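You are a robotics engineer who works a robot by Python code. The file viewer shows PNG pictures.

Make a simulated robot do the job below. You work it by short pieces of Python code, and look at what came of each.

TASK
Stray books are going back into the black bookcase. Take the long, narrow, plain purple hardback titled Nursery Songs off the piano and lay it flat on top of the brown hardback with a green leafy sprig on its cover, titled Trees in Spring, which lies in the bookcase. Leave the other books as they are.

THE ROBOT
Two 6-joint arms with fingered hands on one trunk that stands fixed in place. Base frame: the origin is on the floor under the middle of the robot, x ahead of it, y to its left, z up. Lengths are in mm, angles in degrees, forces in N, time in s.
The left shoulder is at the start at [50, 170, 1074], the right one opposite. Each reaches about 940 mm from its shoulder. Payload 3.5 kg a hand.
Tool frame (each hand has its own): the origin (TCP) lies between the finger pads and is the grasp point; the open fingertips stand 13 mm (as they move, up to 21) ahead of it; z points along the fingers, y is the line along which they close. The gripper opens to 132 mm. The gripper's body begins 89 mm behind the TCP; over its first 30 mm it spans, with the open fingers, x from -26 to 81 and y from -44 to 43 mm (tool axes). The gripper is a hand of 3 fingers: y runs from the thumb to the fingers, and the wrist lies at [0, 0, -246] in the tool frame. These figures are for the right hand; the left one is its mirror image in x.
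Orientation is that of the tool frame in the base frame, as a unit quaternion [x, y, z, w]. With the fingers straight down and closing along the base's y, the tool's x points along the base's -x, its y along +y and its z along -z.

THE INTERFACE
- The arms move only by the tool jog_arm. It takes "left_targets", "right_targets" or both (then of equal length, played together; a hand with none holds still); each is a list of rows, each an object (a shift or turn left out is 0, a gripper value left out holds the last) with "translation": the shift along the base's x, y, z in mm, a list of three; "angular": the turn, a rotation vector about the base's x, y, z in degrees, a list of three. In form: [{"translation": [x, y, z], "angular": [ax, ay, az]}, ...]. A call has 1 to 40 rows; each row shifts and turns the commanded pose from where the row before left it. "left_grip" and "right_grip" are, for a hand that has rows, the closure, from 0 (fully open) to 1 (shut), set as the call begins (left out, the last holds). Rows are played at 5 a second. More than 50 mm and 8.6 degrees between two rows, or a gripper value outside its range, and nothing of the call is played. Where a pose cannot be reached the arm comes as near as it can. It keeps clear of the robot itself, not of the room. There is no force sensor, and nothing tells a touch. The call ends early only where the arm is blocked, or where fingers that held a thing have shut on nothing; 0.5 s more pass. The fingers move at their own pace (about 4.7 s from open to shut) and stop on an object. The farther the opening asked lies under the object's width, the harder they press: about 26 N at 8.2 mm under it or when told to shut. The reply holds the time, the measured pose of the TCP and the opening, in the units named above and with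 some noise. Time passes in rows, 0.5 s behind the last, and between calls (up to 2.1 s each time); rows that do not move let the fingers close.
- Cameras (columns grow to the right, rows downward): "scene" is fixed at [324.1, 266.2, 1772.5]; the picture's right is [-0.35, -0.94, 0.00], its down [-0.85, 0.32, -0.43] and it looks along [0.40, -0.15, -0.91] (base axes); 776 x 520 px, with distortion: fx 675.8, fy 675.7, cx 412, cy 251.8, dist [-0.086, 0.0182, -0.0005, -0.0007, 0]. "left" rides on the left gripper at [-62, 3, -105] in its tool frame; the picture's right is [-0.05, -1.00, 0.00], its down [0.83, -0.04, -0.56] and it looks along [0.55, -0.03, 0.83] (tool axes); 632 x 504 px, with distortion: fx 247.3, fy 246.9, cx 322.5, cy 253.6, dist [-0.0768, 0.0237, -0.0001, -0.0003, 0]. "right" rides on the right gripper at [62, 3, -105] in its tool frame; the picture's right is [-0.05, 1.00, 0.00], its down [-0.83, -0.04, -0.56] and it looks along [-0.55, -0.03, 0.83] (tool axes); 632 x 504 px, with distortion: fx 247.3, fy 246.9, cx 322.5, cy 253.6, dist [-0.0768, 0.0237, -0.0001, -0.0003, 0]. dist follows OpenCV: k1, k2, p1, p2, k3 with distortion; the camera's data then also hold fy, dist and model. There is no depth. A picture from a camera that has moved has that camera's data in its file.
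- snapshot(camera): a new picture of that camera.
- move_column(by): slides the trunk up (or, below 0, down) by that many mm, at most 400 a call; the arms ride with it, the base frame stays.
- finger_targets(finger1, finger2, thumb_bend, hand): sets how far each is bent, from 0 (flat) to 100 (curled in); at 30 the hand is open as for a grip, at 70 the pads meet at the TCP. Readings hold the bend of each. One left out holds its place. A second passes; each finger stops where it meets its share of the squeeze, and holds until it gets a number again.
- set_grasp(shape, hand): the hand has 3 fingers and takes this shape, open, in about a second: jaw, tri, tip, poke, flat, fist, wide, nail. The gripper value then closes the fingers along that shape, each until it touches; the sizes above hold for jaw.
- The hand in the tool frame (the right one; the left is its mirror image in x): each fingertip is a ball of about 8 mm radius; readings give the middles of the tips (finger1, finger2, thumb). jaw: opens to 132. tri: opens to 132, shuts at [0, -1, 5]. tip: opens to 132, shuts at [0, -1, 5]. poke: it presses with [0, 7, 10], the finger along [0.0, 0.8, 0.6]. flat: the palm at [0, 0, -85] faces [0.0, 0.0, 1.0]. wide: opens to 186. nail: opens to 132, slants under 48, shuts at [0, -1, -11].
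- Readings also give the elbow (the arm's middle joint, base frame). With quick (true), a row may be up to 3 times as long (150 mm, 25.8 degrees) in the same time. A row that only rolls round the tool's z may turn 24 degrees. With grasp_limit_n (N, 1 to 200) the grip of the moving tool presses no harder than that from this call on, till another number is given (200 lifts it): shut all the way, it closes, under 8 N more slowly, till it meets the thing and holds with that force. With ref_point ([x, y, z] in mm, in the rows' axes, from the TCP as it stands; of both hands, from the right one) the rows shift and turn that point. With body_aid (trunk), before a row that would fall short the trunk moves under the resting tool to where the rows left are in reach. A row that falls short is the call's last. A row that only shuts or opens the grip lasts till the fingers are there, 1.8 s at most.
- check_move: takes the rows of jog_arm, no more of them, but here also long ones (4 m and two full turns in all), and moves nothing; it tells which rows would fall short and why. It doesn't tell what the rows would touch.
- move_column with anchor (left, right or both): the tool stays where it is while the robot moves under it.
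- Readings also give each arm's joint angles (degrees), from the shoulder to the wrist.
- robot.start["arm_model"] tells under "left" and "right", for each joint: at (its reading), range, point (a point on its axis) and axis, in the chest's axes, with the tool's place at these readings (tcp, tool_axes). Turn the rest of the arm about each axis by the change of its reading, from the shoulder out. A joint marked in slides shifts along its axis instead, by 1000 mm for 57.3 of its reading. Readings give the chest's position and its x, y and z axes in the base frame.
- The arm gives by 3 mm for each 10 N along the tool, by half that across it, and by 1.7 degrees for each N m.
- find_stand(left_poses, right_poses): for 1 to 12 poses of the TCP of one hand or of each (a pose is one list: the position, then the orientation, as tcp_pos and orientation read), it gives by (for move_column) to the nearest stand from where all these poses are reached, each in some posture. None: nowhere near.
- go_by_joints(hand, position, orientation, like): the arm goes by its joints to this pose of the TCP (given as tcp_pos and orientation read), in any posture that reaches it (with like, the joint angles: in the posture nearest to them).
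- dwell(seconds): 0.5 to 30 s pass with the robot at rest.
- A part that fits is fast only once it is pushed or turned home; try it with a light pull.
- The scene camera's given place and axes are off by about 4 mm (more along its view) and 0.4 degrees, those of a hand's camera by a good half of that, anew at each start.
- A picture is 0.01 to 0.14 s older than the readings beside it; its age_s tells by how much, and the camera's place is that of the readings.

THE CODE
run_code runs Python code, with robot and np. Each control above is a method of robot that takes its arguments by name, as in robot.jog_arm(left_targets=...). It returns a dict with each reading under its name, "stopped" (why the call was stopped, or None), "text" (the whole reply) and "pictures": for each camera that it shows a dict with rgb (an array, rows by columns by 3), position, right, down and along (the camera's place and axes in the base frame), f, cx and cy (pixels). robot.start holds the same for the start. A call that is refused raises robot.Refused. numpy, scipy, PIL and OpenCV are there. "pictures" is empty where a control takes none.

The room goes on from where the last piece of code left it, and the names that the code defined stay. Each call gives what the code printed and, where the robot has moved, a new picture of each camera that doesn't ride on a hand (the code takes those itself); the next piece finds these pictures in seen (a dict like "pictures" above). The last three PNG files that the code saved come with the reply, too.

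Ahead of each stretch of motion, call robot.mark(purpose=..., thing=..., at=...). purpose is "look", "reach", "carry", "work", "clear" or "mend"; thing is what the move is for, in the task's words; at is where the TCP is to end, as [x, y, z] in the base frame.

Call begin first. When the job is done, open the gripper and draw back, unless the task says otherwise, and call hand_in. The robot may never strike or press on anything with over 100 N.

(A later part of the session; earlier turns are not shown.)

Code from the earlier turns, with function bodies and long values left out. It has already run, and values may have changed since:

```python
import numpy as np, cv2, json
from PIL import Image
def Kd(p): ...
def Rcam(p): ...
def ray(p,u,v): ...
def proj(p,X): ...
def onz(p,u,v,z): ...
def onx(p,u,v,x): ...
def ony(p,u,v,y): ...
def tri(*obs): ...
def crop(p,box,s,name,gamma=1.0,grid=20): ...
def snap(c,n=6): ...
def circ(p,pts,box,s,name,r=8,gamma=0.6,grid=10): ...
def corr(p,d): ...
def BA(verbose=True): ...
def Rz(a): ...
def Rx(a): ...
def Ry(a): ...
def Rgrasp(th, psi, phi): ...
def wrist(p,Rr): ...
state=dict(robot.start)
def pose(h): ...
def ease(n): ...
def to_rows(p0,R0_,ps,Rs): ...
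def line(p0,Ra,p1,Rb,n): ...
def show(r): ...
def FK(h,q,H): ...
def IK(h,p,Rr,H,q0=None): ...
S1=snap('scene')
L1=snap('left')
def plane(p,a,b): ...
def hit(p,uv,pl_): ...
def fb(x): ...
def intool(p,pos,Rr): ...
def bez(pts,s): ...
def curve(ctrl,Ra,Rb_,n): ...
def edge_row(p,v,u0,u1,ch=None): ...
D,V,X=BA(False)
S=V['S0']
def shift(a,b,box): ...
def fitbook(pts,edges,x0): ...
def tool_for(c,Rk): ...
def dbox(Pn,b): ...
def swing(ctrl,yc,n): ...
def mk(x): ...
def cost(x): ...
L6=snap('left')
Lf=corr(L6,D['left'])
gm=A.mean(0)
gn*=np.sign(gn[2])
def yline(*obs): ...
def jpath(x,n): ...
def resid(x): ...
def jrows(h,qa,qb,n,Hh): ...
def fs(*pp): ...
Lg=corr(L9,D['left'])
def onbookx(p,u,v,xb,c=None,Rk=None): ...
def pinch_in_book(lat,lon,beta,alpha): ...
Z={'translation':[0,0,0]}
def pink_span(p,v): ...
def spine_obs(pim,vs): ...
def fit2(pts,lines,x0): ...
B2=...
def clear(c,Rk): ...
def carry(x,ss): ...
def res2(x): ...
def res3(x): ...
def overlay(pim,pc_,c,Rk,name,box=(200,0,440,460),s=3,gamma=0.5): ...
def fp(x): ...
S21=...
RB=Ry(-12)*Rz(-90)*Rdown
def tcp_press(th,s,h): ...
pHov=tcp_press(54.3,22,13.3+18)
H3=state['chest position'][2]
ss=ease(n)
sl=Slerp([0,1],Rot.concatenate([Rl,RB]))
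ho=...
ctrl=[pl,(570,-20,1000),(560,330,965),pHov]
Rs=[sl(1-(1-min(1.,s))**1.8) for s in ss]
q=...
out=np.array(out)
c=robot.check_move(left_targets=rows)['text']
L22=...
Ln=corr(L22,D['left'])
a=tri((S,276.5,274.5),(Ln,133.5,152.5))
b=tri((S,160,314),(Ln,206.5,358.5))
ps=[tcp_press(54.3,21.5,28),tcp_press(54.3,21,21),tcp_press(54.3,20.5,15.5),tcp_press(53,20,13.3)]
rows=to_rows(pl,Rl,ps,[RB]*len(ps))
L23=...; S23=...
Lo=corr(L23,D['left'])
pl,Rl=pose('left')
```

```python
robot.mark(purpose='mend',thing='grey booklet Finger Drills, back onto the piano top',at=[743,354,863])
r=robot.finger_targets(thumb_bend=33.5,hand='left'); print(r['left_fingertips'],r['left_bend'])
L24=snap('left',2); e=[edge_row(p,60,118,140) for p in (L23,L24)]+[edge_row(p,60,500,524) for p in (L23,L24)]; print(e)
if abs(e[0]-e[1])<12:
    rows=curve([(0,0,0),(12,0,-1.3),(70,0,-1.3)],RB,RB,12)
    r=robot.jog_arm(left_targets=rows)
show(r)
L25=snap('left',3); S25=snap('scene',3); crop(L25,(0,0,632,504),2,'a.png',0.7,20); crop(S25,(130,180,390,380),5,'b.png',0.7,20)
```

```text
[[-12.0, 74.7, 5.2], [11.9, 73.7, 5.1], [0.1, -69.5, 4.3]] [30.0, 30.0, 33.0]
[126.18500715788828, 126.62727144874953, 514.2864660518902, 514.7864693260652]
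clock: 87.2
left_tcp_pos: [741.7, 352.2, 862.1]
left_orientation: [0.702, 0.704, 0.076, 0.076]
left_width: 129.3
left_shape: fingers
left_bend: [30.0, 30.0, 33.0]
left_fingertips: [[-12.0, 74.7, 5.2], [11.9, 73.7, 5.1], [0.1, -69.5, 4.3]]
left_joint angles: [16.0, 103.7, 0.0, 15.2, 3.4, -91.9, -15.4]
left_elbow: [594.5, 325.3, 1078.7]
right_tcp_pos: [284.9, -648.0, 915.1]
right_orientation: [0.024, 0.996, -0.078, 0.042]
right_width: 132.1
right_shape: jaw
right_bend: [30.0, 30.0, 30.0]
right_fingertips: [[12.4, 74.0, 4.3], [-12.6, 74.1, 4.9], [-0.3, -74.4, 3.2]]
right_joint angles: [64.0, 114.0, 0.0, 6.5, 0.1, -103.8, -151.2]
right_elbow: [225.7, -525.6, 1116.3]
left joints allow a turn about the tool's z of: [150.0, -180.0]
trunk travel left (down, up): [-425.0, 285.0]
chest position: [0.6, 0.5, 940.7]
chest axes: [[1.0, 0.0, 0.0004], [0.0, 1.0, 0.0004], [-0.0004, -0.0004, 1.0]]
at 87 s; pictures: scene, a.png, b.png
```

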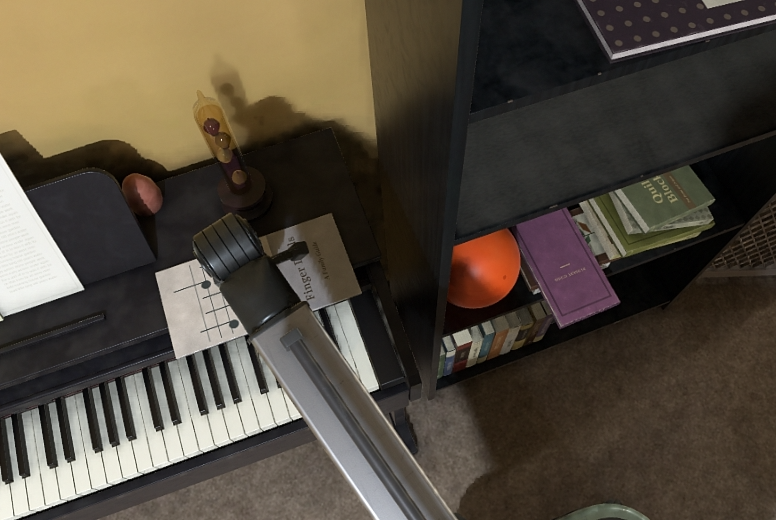

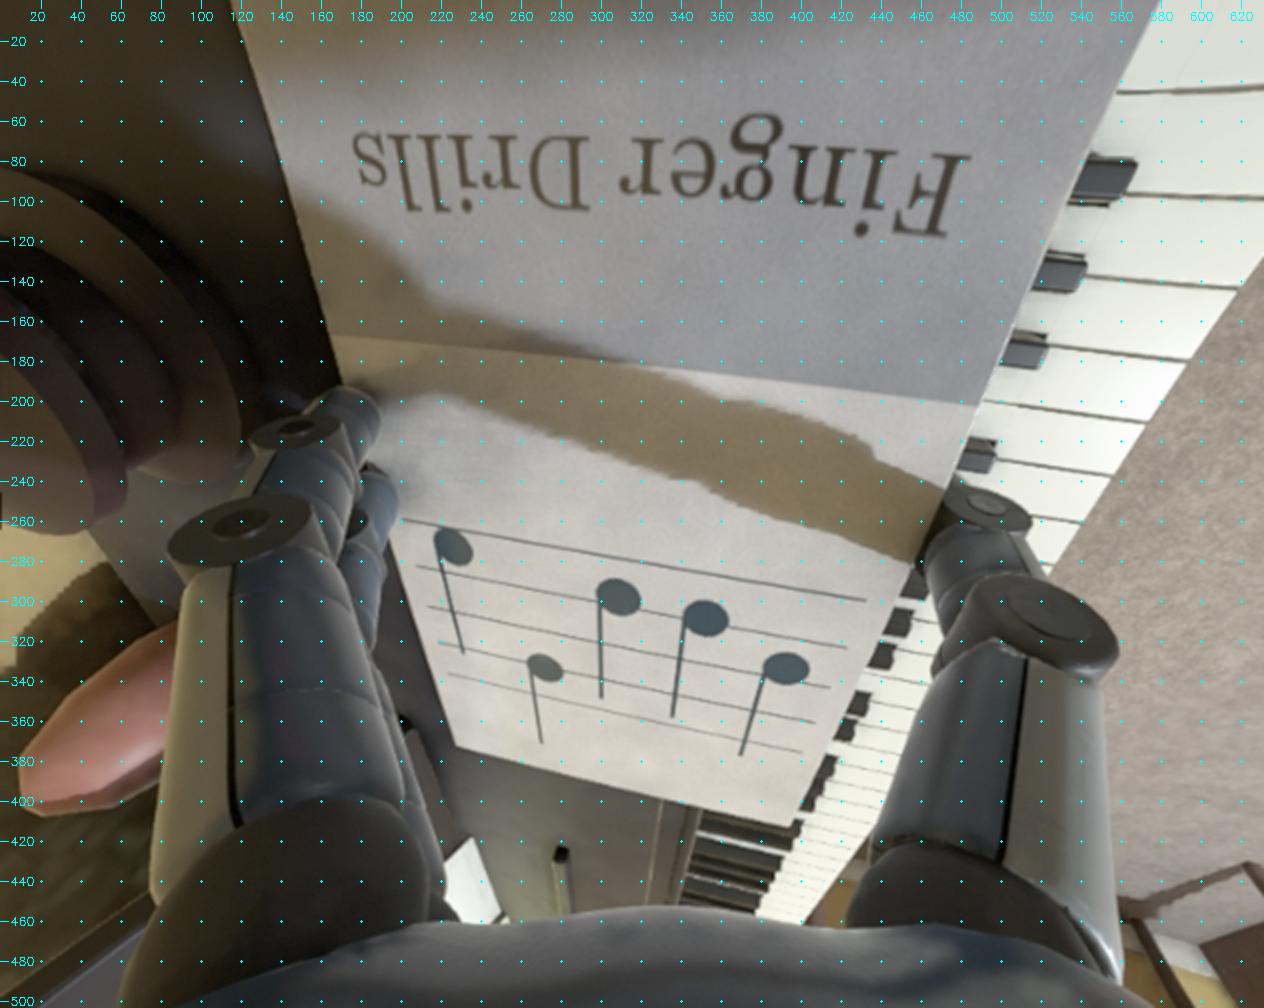

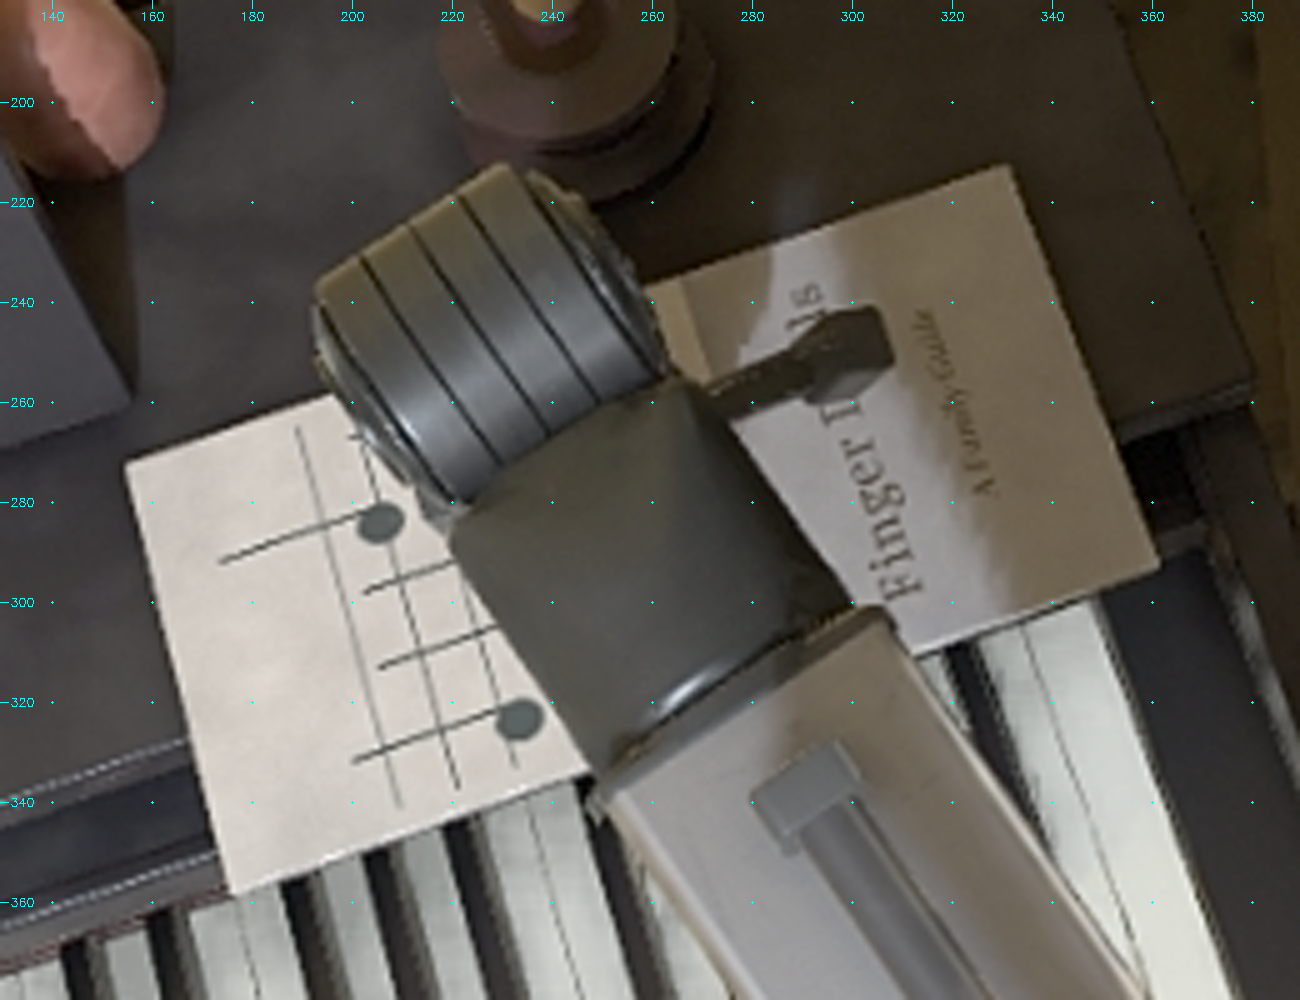

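```python
robot.mark(purpose='clear',thing='grey booklet Finger Drills',at=[572,340,972])
rows=[Z]+curve([(0,0,0),(0,0,22),(-70,0,70),(-170,-12,110)],RB,RB,10)
c=robot.check_move(left_targets=rows)['text']; print(c)
if 'every row' in c:
    r=robot.jog_arm(left_targets=rows,left_grip=0.0); show(r)
S26=snap('scene',4); L26=snap('left',2)
crop(S26,(130,80,740,400),2.5,'a.png',0.7,0); crop(L26,(0,0,632,504),2,'b.png',0.7,0)
print('thermo',shift(S1,S26,(195,110,235,165)),'egg',shift(S1,S26,(118,168,168,220)),'stack',shift(S1,S26,(640,165,720,225)),'purple',shift(S21,S26,(545,255,600,330)),'booklet',shift(S25,S26,(150,265,190,300)))
print('booklet corners',[onz(S,*a,866.3).round(1) for a in [(176,358.3),(361.5,292.5),(154.3,272.5),(331,212.3)]],'before',[onz(S,*a,866.3).round(1) for a in [(174.5,354.7),(360.2,290)]])
```

```text
every row is in reach
left fingertips at the last pose, as now bent (base frame): [[645.0, 329.0, 981.0], [645.0, 353.0, 981.0], [504.0, 340.0, 952.0]]
clock: 89.8
left_tcp_pos: [571.5, 341.4, 970.1]
left_orientation: [0.703, 0.703, 0.074, 0.073]
left_width: 130.7
left_shape: jaw
left_bend: [30.0, 30.0, 31.0]
left_fingertips: [[-12.0, 74.7, 5.2], [11.9, 73.7, 5.1], [0.1, -74.5, 3.8]]
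left_joint angles: [20.0, 118.4, 0.0, 8.6, 4.2, -107.2, -18.3]
left_elbow: [437.3, 310.3, 1162.8]
right_tcp_pos: [285.1, -647.9, 915.1]
right_orientation: [0.024, 0.996, -0.078, 0.042]
right_width: 132.1
right_shape: jaw
right_bend: [30.0, 30.0, 30.0]
right_fingertips: [[12.4, 74.0, 4.3], [-12.6, 74.1, 4.9], [-0.3, -74.4, 3.2]]
right_joint angles: [64.0, 114.0, 0.0, 6.5, 0.1, -103.8, -151.2]
right_elbow: [225.7, -525.6, 1116.3]
left joints allow a turn about the tool's z of: [150.0, -190.0]
trunk travel left (down, up): [-425.0, 285.0]
chest position: [0.8, 0.6, 940.7]
chest axes: [[1.0, 0.0, 0.0002], [0.0, 1.0, 0.0003], [-0.0002, -0.0003, 1.0]]
thermo (0.999, array([-0.03, -0.03], dtype=float32)) egg (1.0, array([0.03, 0.03], dtype=float32)) stack (0.999, array([ 0.47, -0.16], dtype=float32)) purple (0.881, array([ 0.51, -0.16], dtype=float32)) booklet (0.996, array([-0.13, -0.3 ], dtype=float32))
booklet corners [array([676.5, 490.8, 866.3]), array([678.7, 216.3, 866.3]), array([815.8, 492.7, 866.3]), array([818.5, 217.4, 866.3])] before [array([682.4, 491.6, 866.3]), array([683. , 216.8, 866.3])]
at 90 s; pictures: scene, a.png, b.png
```

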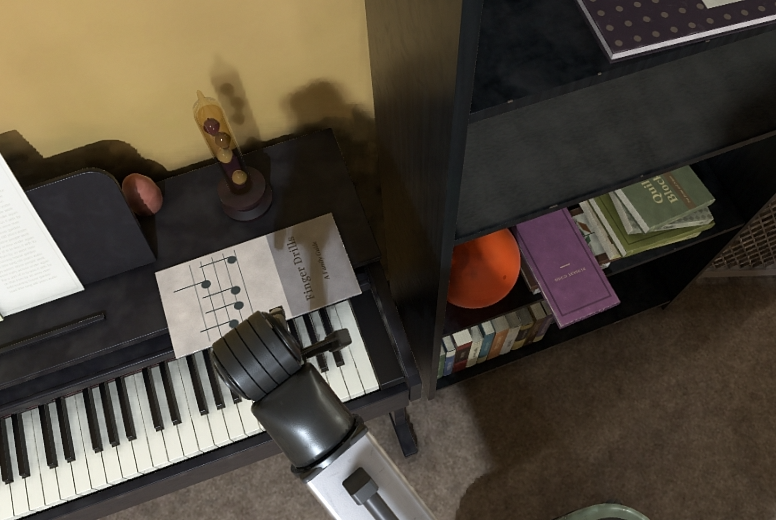

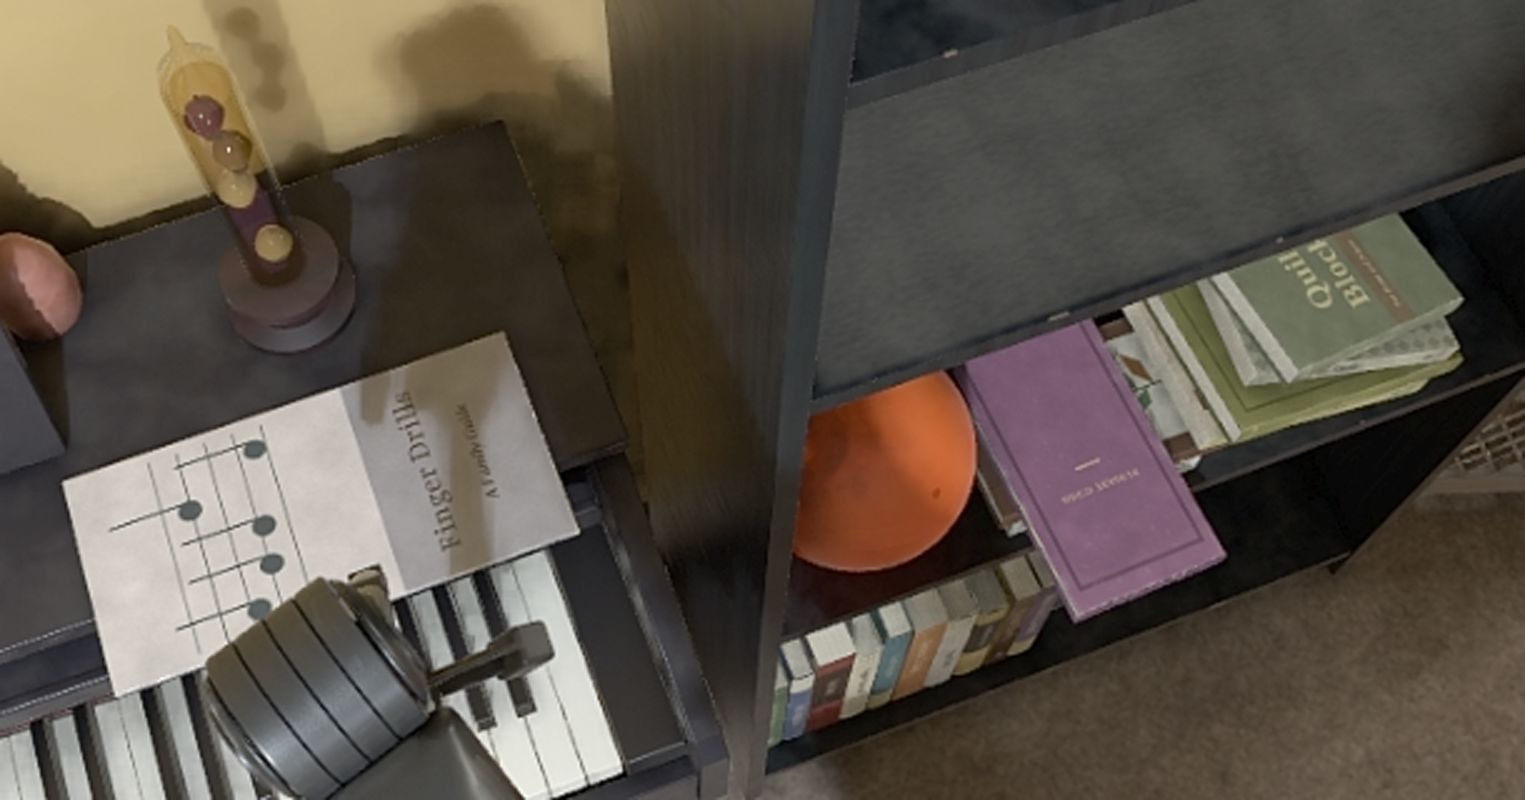

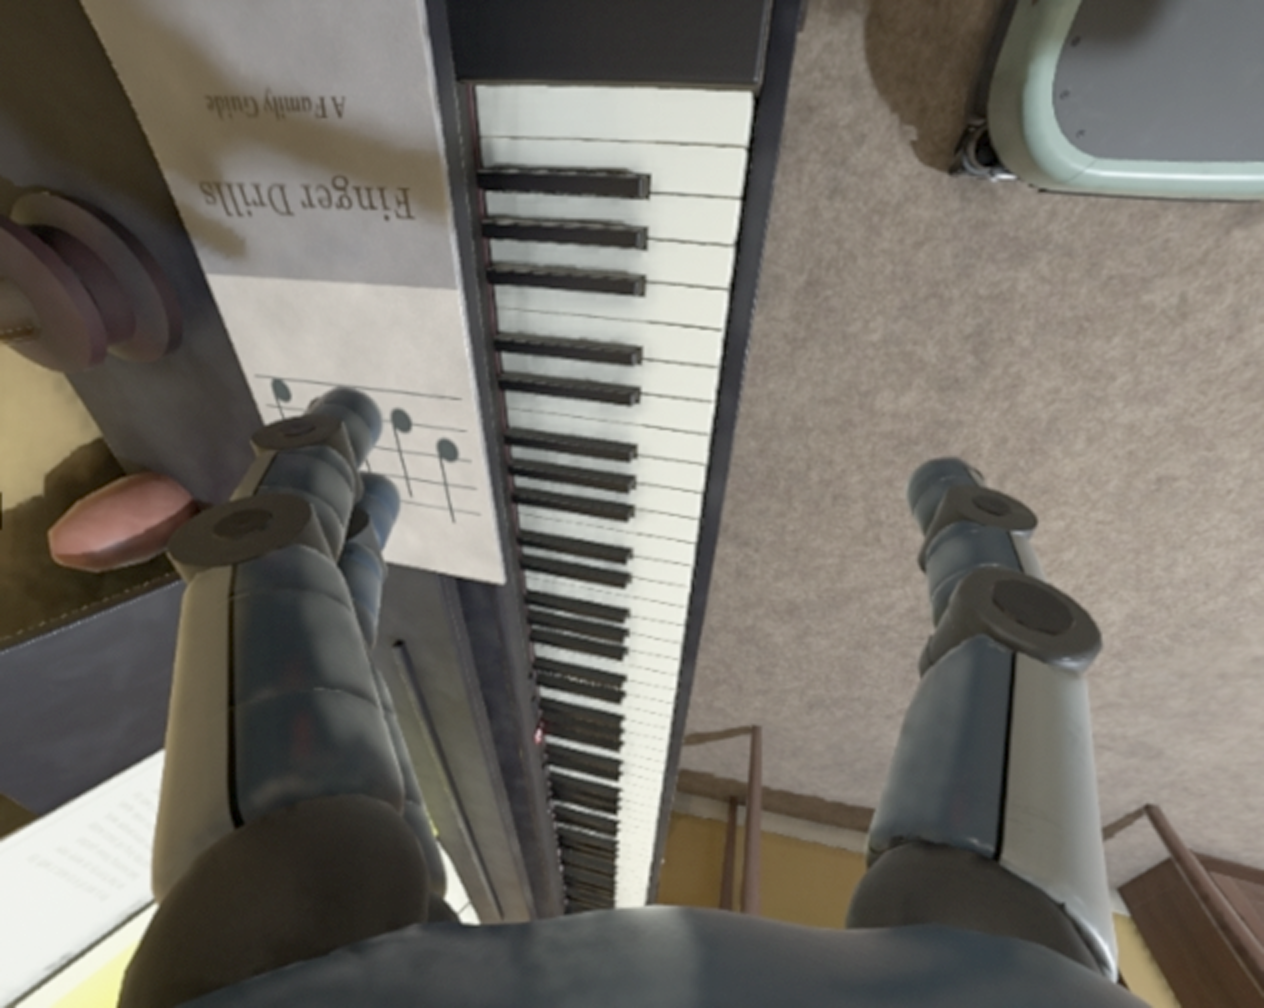

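```python
Xl=tri((Lg,319.5,410.5),(corr(L26,D['left']),269.5,367)); print(Xl)
ims=[]
for raw,p in ((L1,V['L1']),(L6,Lf),(L26,corr(L26,D['left']))):
    u,v=proj(p,Xl[0])[0].round().astype(int); print(u,v)
    ims.append(cv2.resize((255*(raw['rgb'][v-20:v+20,u-20:u+20]/255.)**0.7).astype(np.uint8),None,fx=11,fy=11,interpolation=cv2.INTER_CUBIC))
Image.fromarray(np.hstack(ims)).save('a.png')
```

```text
(array([713.1, 826.3, 777.6]), [4.7, 4.7])
318 282
327 301
270 369
at 90 s; pictures: a.png
```

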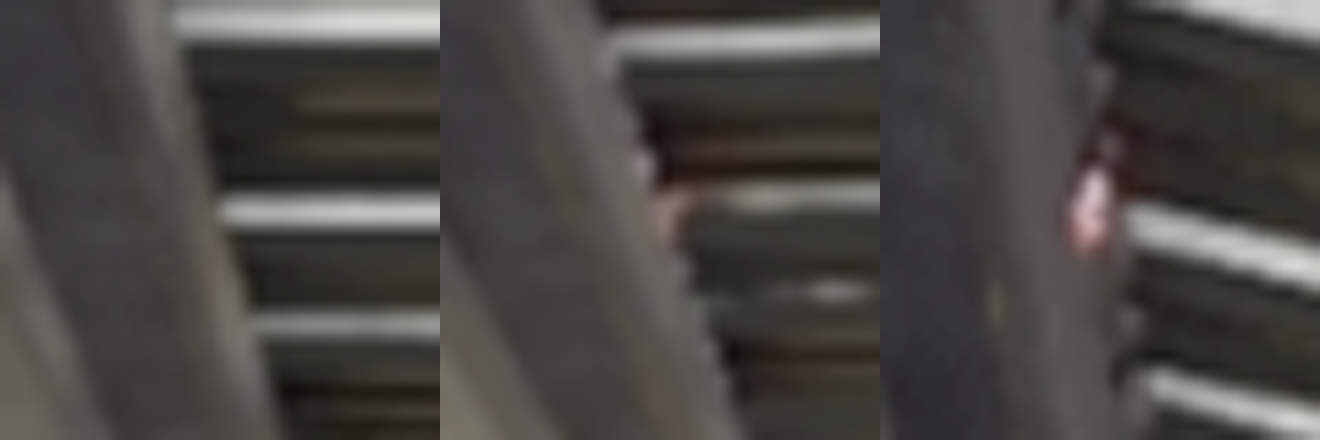

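Request:
hand_in()

```text
Handed in.
```

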